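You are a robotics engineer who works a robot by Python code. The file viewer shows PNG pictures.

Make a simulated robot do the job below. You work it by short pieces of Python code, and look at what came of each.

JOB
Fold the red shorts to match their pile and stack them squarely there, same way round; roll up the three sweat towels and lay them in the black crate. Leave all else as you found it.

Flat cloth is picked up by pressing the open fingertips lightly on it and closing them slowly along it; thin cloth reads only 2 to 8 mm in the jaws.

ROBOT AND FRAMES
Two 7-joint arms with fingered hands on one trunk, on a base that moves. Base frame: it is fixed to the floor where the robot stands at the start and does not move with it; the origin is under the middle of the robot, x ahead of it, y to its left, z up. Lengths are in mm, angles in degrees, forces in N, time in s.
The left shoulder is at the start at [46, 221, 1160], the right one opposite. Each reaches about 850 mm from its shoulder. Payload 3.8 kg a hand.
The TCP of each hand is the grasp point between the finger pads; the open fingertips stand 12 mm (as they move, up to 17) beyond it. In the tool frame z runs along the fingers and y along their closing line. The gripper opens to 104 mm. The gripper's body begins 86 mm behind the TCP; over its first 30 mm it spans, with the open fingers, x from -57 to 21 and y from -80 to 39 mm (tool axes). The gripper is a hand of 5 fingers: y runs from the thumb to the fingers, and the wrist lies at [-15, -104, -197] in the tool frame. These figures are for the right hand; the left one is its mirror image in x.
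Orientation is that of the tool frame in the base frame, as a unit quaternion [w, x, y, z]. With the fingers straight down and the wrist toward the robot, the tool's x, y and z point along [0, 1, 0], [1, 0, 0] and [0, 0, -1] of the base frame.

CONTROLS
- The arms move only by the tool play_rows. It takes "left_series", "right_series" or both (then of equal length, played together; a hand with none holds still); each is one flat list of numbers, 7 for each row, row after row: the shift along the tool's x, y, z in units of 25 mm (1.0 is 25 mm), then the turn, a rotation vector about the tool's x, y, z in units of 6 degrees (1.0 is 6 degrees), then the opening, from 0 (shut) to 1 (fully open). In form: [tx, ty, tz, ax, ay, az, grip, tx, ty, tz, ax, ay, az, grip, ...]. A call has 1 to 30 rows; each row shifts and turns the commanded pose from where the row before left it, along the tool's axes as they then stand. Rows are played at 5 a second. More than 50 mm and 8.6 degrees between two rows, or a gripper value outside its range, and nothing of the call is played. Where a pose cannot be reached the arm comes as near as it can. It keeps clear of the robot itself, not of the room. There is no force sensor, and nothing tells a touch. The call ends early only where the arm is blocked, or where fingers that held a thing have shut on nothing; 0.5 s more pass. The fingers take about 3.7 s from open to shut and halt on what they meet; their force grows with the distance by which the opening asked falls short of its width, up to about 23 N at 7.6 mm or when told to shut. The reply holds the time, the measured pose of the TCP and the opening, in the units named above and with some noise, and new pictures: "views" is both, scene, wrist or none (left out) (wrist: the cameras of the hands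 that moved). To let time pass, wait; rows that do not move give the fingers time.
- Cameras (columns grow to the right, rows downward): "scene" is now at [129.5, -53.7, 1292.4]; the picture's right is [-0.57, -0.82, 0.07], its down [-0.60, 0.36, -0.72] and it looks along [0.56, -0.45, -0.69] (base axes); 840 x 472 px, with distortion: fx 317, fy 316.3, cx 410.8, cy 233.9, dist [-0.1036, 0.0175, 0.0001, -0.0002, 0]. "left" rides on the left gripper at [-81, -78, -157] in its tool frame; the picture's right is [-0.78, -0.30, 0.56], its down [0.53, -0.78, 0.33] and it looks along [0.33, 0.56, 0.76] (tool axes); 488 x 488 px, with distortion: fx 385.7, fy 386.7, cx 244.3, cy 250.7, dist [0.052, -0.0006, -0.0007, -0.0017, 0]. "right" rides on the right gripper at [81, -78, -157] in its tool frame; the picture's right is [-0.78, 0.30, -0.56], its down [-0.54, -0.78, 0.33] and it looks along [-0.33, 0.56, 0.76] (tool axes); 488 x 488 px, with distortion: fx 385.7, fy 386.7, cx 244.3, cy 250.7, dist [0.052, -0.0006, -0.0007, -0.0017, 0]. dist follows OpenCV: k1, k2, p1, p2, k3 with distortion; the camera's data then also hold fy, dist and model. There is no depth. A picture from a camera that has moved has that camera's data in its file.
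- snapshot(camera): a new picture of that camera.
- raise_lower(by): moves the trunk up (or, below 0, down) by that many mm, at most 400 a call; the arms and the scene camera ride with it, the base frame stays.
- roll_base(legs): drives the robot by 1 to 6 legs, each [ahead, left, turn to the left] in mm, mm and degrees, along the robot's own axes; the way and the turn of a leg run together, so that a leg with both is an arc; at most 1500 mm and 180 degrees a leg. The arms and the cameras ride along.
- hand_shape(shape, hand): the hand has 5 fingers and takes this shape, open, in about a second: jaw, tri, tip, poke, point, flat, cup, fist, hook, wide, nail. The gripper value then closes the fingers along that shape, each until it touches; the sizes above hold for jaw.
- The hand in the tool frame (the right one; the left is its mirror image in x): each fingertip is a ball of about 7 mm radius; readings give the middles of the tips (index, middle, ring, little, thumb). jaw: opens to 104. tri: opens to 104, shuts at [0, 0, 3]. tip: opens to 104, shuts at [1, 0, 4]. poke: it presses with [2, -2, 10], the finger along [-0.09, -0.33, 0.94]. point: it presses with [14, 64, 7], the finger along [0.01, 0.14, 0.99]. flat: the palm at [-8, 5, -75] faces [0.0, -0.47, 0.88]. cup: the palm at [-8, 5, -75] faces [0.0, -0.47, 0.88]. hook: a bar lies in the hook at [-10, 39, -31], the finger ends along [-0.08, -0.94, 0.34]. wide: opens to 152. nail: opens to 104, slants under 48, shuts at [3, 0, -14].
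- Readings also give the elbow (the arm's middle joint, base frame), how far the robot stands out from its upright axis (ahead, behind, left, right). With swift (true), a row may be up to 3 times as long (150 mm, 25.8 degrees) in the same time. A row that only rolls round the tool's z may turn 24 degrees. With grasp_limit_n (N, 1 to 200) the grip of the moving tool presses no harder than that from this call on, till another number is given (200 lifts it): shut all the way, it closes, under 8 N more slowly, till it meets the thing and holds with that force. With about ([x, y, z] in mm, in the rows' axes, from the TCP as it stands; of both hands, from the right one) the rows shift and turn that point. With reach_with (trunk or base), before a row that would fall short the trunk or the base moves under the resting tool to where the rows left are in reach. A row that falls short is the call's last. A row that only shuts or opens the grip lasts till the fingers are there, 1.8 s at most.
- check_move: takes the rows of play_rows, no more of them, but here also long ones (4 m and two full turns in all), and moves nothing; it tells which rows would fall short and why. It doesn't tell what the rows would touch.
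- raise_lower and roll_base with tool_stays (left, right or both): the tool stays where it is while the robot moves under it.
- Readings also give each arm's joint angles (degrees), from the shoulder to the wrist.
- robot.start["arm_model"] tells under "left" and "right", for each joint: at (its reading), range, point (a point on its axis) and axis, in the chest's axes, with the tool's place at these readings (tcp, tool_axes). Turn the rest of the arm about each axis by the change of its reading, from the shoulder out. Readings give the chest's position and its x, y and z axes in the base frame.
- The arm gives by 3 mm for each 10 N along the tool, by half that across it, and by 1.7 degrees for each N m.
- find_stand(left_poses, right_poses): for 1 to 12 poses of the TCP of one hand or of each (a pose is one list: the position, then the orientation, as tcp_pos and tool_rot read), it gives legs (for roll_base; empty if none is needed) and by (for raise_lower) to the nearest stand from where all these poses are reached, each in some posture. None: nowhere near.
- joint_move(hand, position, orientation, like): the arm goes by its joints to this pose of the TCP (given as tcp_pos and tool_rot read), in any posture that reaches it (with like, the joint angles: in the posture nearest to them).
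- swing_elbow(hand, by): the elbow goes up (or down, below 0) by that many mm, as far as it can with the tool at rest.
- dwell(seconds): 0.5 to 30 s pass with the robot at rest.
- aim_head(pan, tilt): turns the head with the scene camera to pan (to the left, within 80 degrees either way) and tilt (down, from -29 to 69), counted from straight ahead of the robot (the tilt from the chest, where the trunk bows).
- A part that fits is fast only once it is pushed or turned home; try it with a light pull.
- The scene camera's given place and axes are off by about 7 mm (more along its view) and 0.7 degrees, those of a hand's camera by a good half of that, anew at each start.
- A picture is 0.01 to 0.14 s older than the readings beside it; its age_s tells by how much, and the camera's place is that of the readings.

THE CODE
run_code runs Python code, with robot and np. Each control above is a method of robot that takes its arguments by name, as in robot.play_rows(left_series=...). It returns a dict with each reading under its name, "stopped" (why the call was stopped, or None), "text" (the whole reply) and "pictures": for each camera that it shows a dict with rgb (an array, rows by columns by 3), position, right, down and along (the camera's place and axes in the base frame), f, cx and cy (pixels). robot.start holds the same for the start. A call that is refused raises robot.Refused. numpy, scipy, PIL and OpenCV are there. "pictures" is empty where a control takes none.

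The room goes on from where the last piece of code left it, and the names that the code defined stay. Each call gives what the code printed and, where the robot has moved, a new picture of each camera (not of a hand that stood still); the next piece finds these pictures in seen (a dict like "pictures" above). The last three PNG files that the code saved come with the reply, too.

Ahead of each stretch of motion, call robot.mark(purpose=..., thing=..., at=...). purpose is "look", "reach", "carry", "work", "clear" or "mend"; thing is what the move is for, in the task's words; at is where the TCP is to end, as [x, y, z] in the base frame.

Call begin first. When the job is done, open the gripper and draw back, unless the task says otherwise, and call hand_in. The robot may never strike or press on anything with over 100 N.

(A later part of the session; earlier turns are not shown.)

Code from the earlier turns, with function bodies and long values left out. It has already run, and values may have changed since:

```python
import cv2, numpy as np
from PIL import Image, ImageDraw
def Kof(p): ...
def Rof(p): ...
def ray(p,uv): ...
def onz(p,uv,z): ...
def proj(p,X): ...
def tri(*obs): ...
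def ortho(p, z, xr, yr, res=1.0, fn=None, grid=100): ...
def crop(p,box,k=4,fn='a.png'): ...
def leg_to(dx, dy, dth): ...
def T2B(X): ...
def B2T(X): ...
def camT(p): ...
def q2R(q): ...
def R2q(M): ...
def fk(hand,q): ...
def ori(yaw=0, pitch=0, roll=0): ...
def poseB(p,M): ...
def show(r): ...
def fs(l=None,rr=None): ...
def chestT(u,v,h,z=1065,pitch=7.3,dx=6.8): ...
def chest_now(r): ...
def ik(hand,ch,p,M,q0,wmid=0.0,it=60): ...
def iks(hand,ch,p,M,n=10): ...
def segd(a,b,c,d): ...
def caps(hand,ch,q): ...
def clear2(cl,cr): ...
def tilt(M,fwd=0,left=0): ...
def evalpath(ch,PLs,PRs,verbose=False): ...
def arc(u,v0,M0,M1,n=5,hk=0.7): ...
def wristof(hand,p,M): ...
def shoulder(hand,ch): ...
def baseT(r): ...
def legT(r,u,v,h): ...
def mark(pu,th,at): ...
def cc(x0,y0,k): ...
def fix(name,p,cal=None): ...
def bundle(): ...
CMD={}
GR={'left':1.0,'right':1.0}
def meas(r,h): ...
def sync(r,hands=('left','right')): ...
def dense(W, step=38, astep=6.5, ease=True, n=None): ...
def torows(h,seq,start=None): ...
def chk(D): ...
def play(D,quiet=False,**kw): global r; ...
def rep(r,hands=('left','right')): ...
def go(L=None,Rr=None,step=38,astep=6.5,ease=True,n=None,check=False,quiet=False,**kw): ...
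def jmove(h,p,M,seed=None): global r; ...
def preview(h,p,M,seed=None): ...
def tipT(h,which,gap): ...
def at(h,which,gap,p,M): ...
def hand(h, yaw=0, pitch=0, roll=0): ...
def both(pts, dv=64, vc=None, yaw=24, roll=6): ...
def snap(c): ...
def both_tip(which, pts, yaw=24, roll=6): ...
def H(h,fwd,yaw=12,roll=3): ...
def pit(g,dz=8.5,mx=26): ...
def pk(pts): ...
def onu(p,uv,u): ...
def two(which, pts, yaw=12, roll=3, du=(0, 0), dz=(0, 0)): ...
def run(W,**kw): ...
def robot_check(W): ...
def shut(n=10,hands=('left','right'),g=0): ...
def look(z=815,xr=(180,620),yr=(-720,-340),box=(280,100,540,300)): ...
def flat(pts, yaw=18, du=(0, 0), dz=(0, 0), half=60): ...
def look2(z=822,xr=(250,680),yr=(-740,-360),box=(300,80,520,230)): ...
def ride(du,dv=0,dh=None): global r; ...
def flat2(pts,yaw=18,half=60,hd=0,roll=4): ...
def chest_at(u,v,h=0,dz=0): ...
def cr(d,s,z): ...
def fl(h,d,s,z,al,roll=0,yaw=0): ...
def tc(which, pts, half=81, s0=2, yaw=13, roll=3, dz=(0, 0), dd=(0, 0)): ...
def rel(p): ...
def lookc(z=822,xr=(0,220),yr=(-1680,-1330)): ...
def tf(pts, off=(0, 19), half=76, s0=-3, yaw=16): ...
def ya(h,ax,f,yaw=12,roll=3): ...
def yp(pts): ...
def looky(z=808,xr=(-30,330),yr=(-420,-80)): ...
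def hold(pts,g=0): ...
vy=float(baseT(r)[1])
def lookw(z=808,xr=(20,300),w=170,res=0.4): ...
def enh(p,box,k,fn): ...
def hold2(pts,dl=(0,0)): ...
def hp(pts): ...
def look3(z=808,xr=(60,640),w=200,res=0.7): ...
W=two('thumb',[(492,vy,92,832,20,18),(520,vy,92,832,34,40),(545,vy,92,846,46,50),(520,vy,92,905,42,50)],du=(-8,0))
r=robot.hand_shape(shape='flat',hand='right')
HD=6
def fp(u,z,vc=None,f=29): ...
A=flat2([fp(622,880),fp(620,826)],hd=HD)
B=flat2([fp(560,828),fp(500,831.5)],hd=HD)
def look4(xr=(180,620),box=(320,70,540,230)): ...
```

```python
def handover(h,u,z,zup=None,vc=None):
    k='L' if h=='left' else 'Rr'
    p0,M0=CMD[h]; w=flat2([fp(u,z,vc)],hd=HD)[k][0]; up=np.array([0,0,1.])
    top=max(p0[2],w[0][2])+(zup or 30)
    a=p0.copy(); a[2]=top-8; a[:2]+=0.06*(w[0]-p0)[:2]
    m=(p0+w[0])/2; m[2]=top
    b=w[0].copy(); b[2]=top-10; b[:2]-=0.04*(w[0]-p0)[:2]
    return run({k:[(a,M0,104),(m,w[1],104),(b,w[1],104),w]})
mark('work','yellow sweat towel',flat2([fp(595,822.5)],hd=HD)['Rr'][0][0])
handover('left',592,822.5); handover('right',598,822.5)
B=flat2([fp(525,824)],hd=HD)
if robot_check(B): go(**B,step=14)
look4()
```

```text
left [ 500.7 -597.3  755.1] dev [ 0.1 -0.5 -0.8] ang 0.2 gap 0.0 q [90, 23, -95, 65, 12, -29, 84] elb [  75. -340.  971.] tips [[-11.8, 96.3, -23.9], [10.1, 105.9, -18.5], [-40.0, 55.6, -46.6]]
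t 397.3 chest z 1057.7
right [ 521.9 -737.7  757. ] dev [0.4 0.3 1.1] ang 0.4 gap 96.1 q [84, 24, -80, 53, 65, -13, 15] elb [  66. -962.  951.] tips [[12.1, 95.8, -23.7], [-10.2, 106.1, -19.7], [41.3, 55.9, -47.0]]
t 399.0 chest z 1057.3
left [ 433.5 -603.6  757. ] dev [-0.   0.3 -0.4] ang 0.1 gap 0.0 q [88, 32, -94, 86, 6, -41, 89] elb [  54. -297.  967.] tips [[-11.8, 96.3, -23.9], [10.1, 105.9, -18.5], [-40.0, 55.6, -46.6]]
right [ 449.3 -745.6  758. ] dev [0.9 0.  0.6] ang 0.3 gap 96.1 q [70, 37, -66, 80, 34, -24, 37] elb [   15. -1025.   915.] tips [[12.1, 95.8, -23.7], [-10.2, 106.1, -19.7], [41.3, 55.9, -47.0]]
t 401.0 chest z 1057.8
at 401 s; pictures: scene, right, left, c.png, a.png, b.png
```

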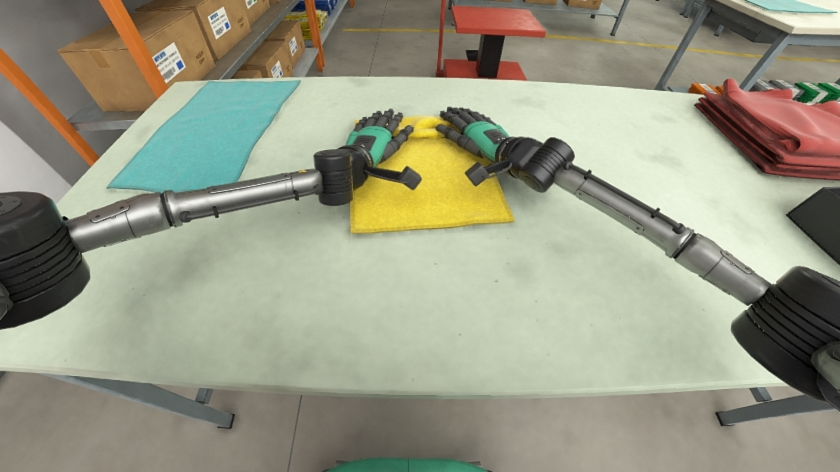

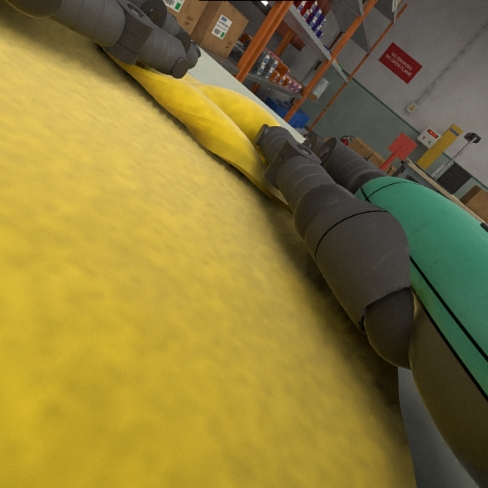

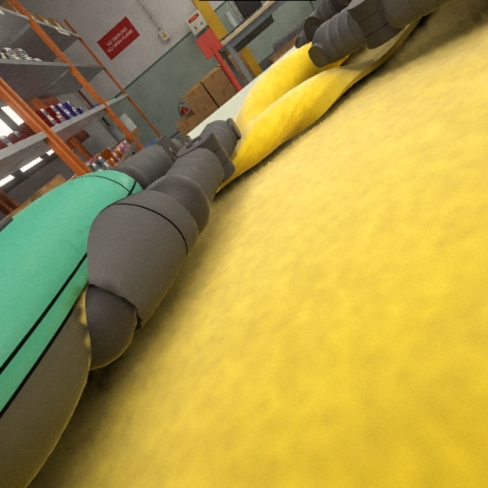

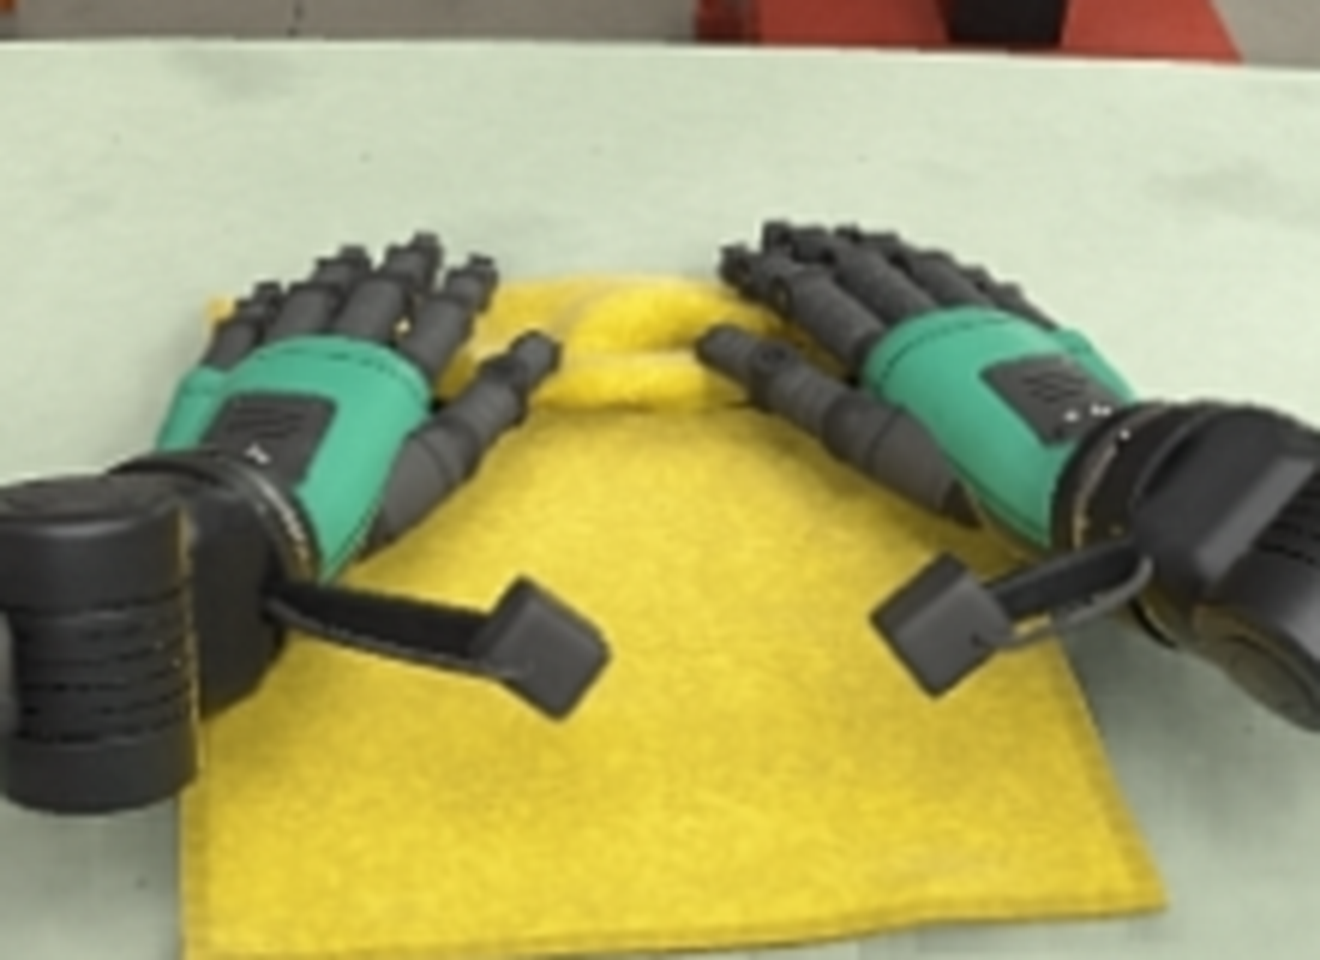

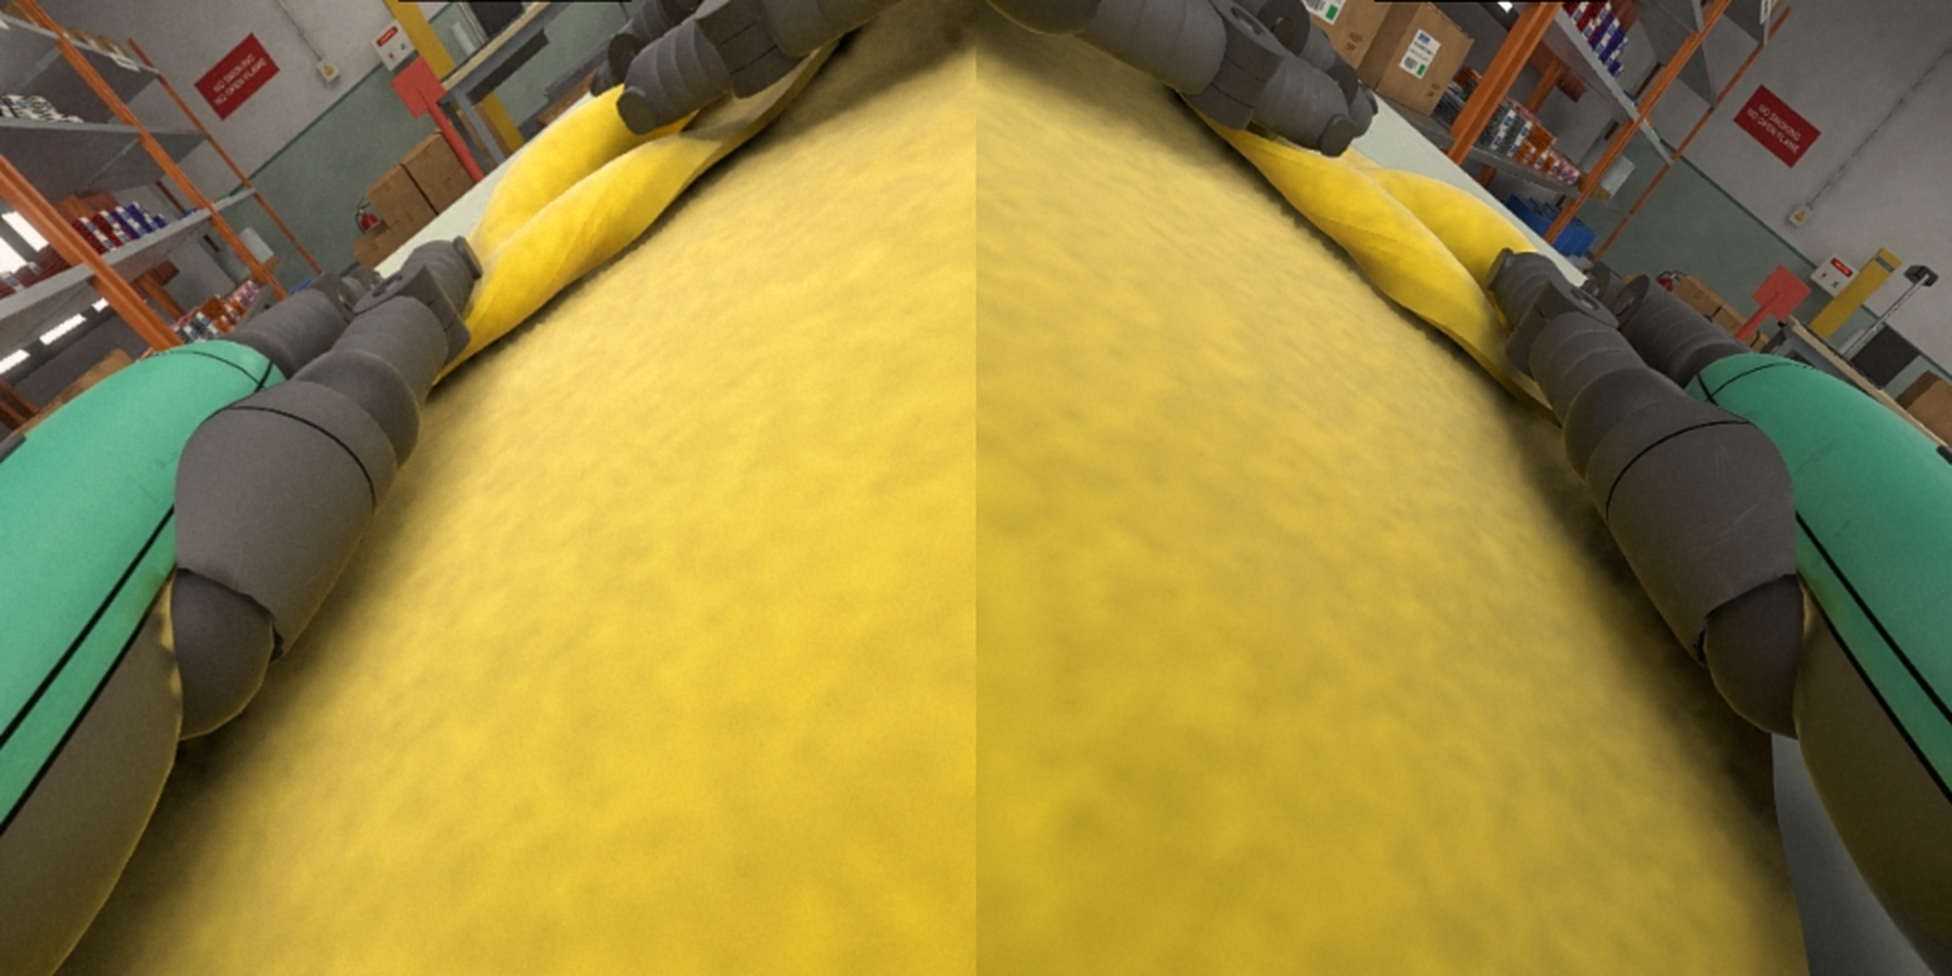

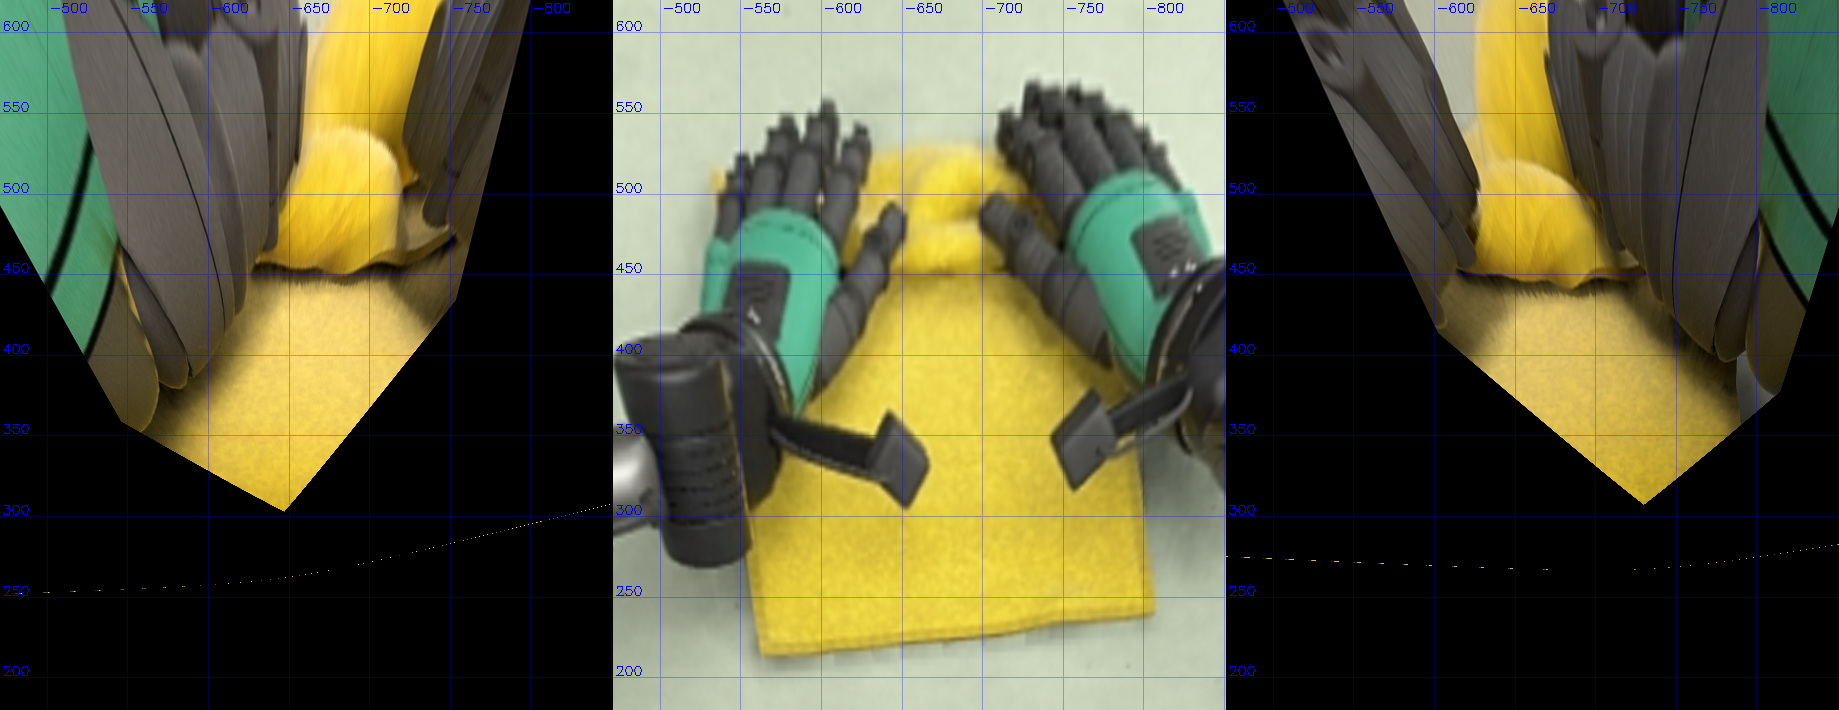

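```python
B=flat2([fp(522,816,f=21),fp(505,817,f=17),fp(487,823,f=17),fp(468,830,f=19)],hd=HD)
mark('work','yellow sweat towel',B['Rr'][-1][0])
if robot_check(B): go(**B,step=10,astep=4)
look4()
```

```text
left [ 366.6 -607.1  778.6] dev [ 0.1 -0.5 -0.3] ang 0.2 gap 0.0 q [95, 38, -98, 101, 24, -50, 81] elb [  49. -271. 1002.] tips [[-11.8, 96.3, -23.9], [10.1, 105.9, -18.5], [-40.0, 55.6, -46.6]]
right [ 382.3 -756.4  779.1] dev [-0.   0.5  0.2] ang 0.1 gap 96.1 q [75, 47, -70, 97, 42, -38, 38] elb [   -2. -1065.   946.] tips [[12.3, 96.3, -25.0], [-10.2, 106.1, -19.7], [41.3, 55.9, -47.0]]
t 404.1 chest z 1058.2
at 404 s; pictures: scene, right, left, c.png, a.png, b.png
```

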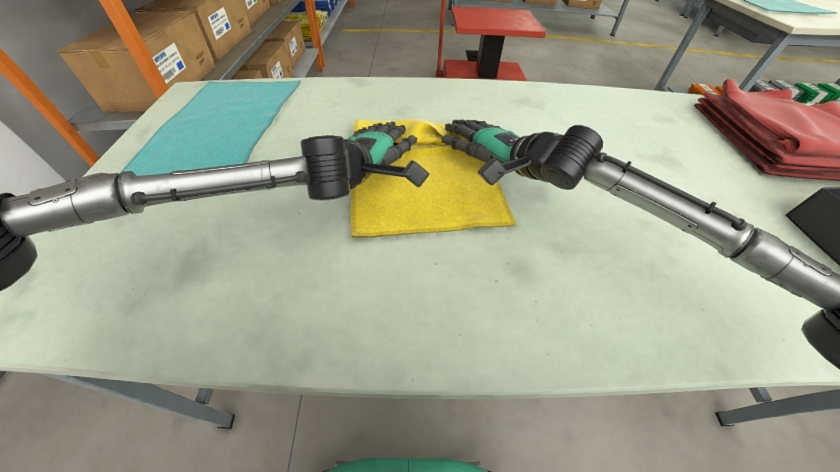

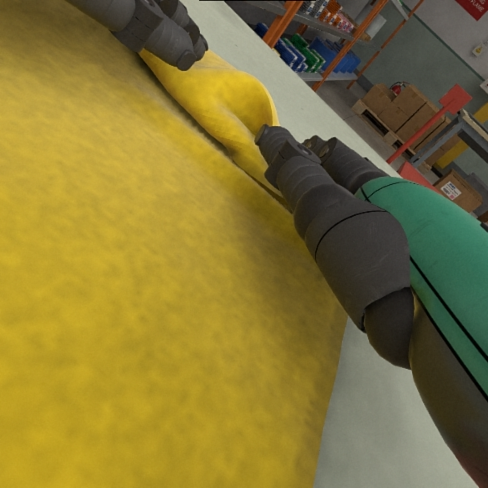

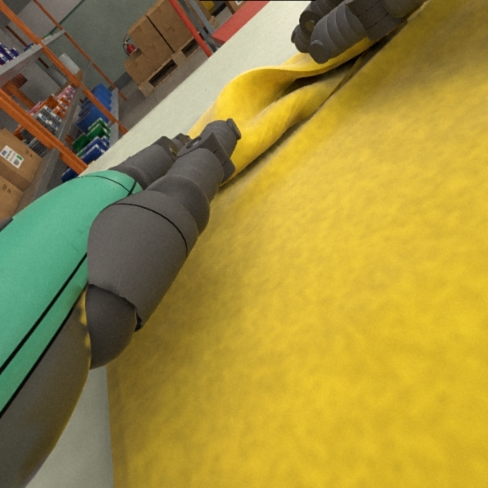

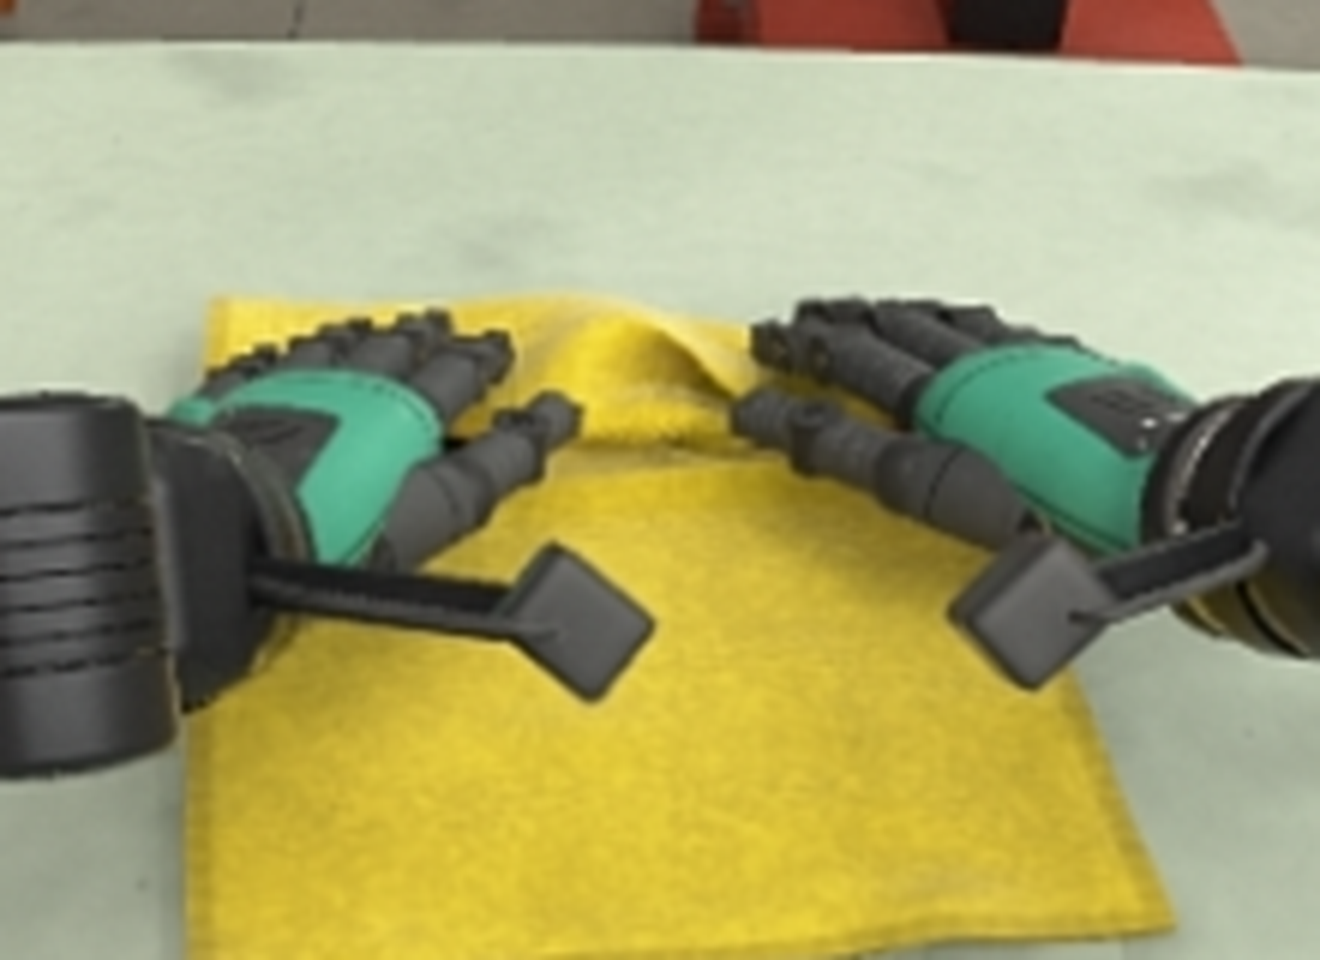

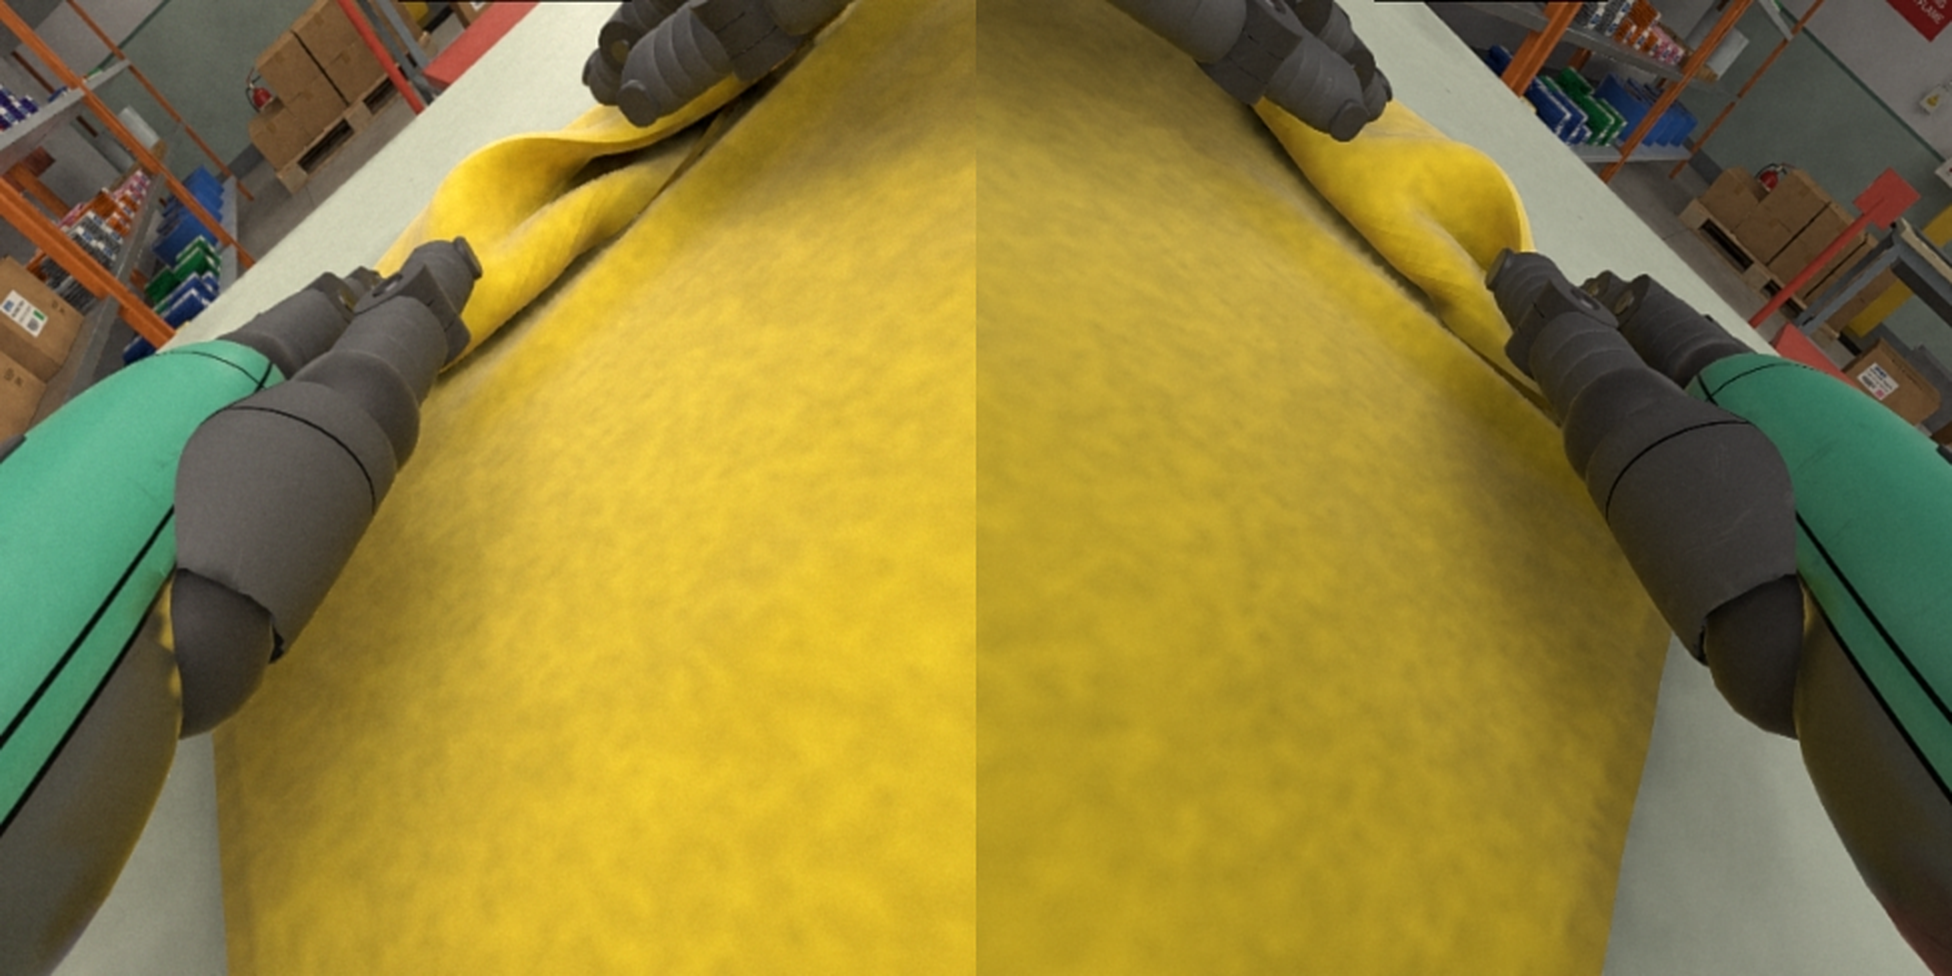

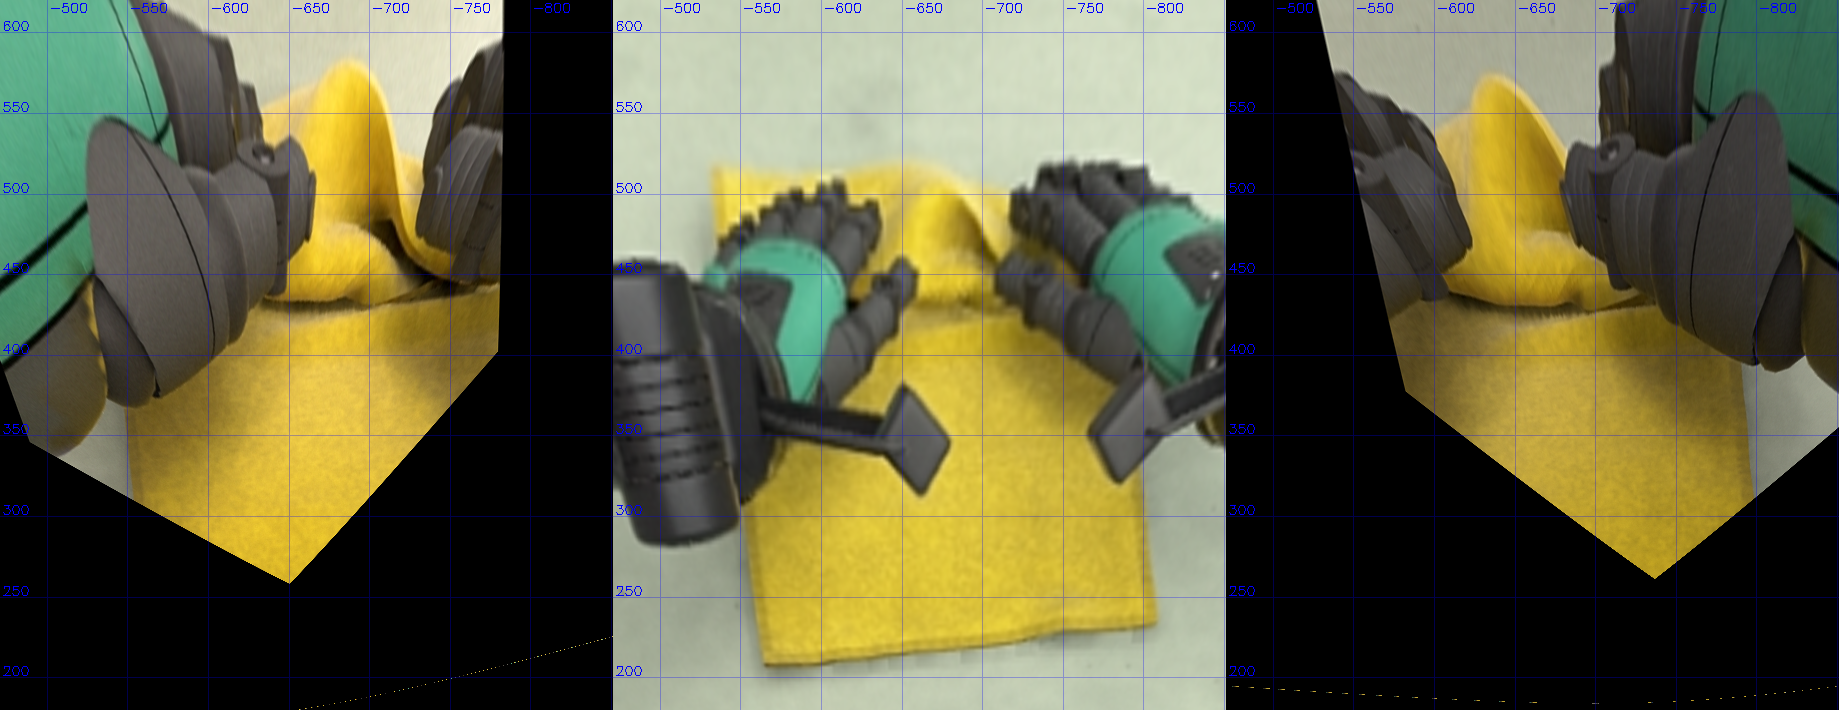

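```python
look4()
show(r)
```

```text
left [ 366.6 -607.1  778.6] gap 0.0 z [ 30.2 -13.3 -94.4] y [ 93.1 -17.3  32.2] q [95.4, 37.8, -97.5, 100.8, 24.5, -50.5, 81.0] elb [  48.7 -271.4 1001.9]
right [ 382.3 -756.4  779.1] gap 96.1 z [ 27.   19.3 -94.3] y [87.2 36.6 32.5] q [74.8, 47.3, -70.4, 97.2, 42.4, -37.6, 38.3] elb [   -1.6 -1065.3   945.9]
base [-278.9 -646.7] 0.2 chest [-234.  -648.7 1058.2] pitch 15.2 trunk [-138.0, 319.0] t 404.1 stopped None
at 404 s; pictures: c.png, a.png, b.png
```

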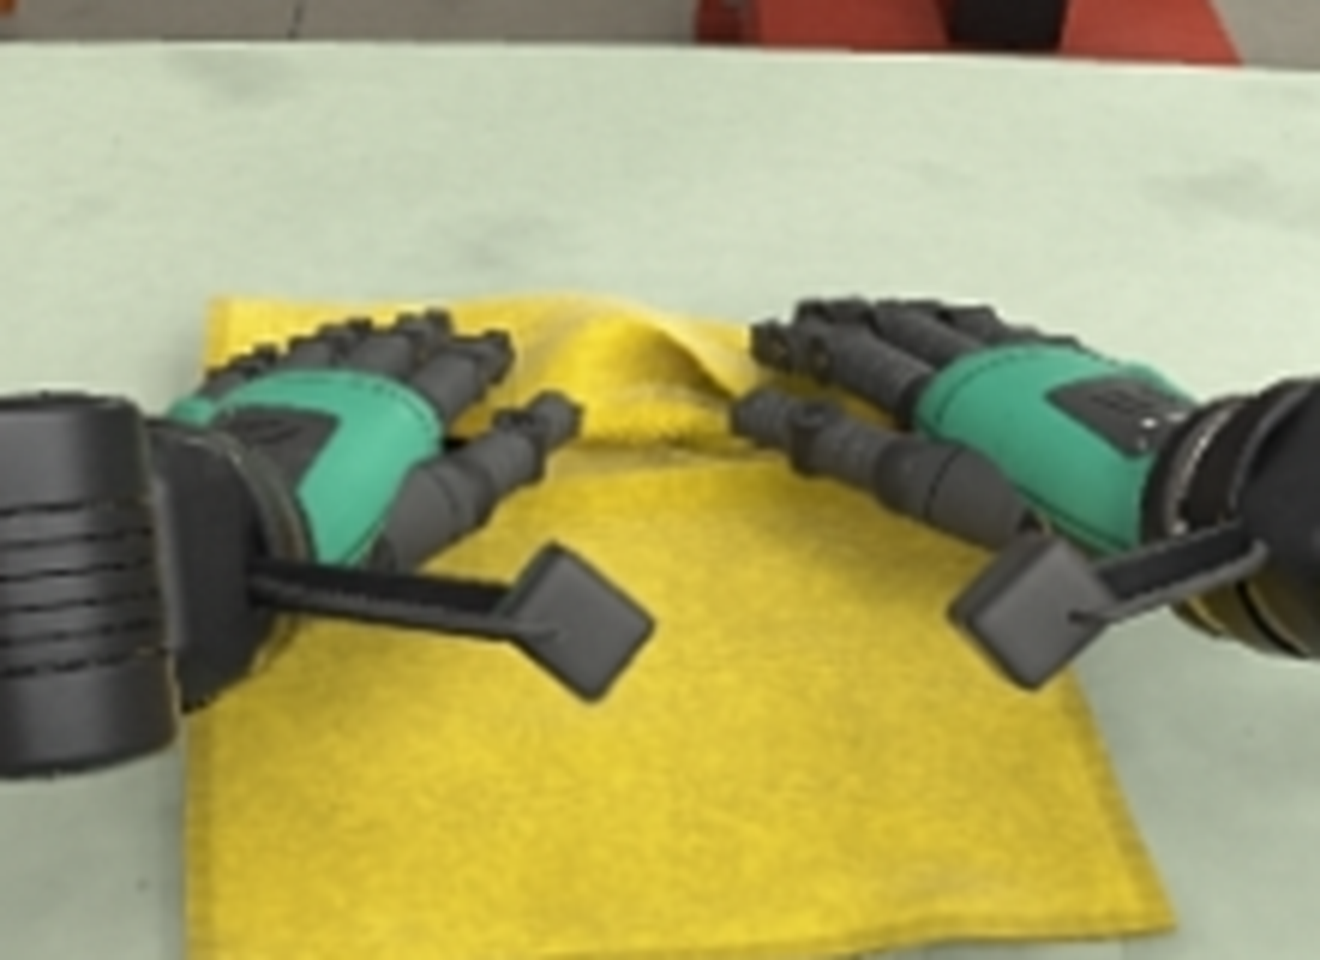

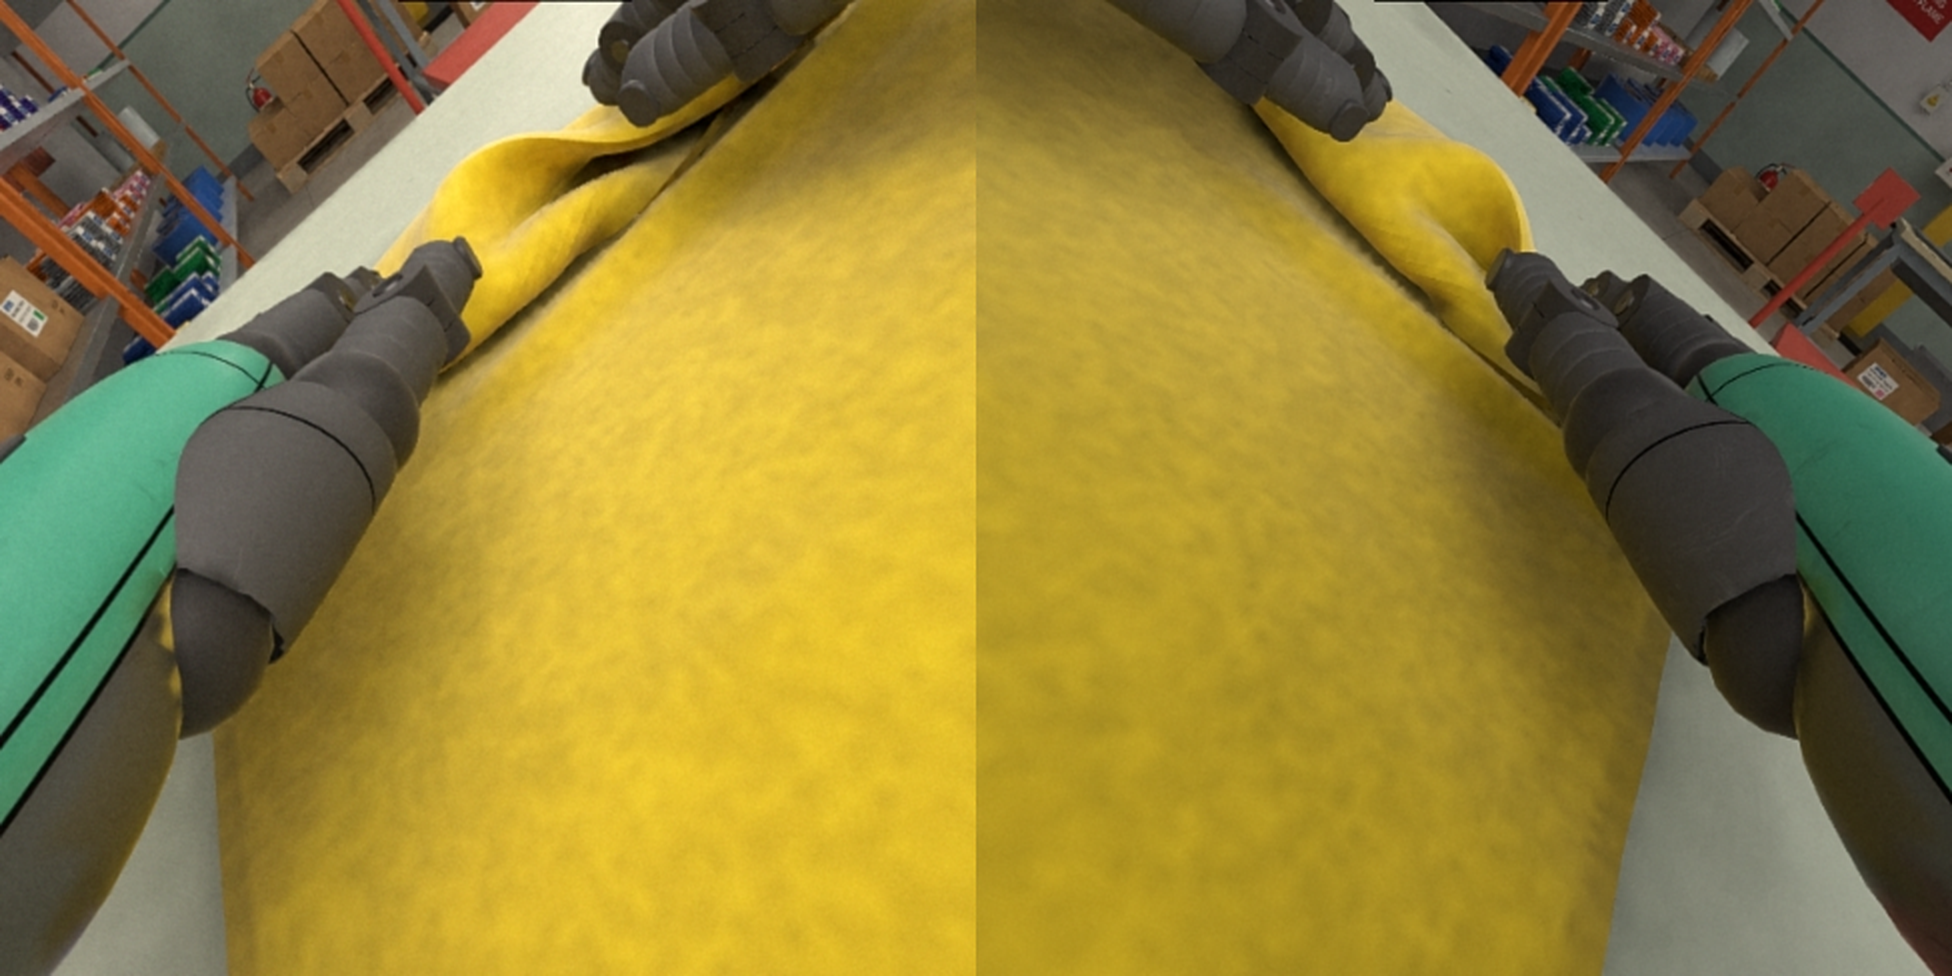

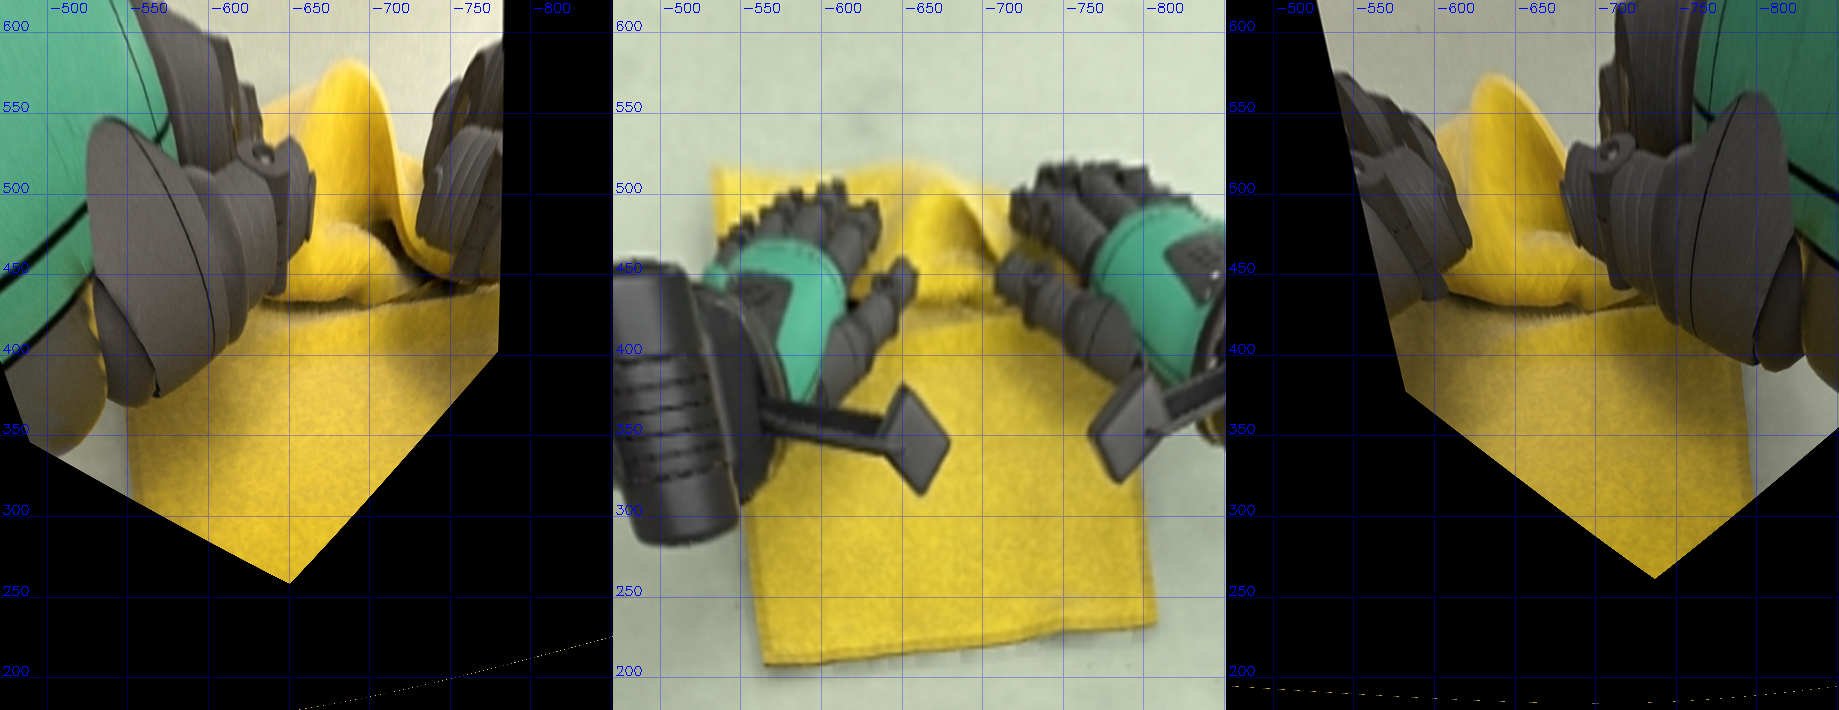

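```python
def twoh(which,pts,hd=0,yaw=12,roll=3,du=(0,0),dz=(0,0)):
    L=[];Rr=[]; a=np.radians(hd); nv=np.array([-np.sin(a),np.cos(a),0]); fw=np.array([np.cos(a),np.sin(a),0])
    for u,v,half,z,f,g in pts:
        for h,lst,sg,i in (('left',L,1,0),('right',Rr,-1,1)):
            p=np.array([u,v,z+dz[i]],float)+sg*half*nv+du[i]*fw; M=ya(h,hd,f,yaw,roll)
            lst.append((p,M,g) if which=='tcp' else at(h,which,g,p,M))
    return dict(L=L,Rr=Rr)
W=twoh('thumb',[(226,-685.5,93,872,4,42)],hd=5.6)
for k,h in (('L','left'),('Rr','right')):
    p0,M0=CMD[h]; p1,M1,_=W[k][0]
    W[k]=[(p0+[-10,8 if h=='left' else -8,45],M0,104),(p1,M1,104)]
mark('mend','yellow sweat towel',W['L'][-1][0])
run(W)
try:
    r=robot.hand_shape(shape='jaw',hand='both')
except Exception as e:
    print(e); r=robot.hand_shape(shape='jaw',hand='left'); r=robot.hand_shape(shape='jaw',hand='right')
GR['left']=GR['right']=1.0
vy=-685.5
look4(xr=(160,600))
show(r)
```

```text
left [ 244.8 -595.9  877.2] dev [ 0.4 -0.   0.2] ang 0.1 gap 0.0 q [110, 44, -92, 122, 55, -76, 77] elb [  34. -245. 1066.] tips [[-11.8, 96.3, -23.9], [10.1, 105.9, -18.5], [-40.0, 55.6, -46.6]]
right [ 261.8 -770.3  877. ] dev [ 0.2 -0.5 -0. ] ang 0.2 gap 96.1 q [87, 57, -67, 122, 58, -72, 48] elb [  -18. -1098.  1001.] tips [[12.3, 96.3, -25.0], [-10.2, 106.1, -19.7], [41.3, 55.9, -47.0]]
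t 406.0 chest z 1057.2
no such shape or hand
left [ 245.  -595.9  877.1] gap 104.0 z [  6.4  -4.6 -99.7] y [ 99.1 -11.2   6.9] q [110.3, 44.1, -91.7, 122.3, 55.0, -76.1, 77.4] elb [  33.7 -245.4 1066.2]
right [ 261.7 -769.9  876.8] gap 96.8 z [  5.4   5.4 -99.7] y [95.1 30.1  6.7] q [87.2, 56.7, -66.8, 121.9, 57.8, -71.5, 47.6] elb [  -17.  -1098.9  1000.9]
base [-278.9 -646.7] 0.2 chest [-233.5 -648.5 1057.2] pitch 15.3 trunk [-138.0, 319.0] t 407.8 stopped None
at 408 s; pictures: scene, right, left, c.png, a.png, b.png
```

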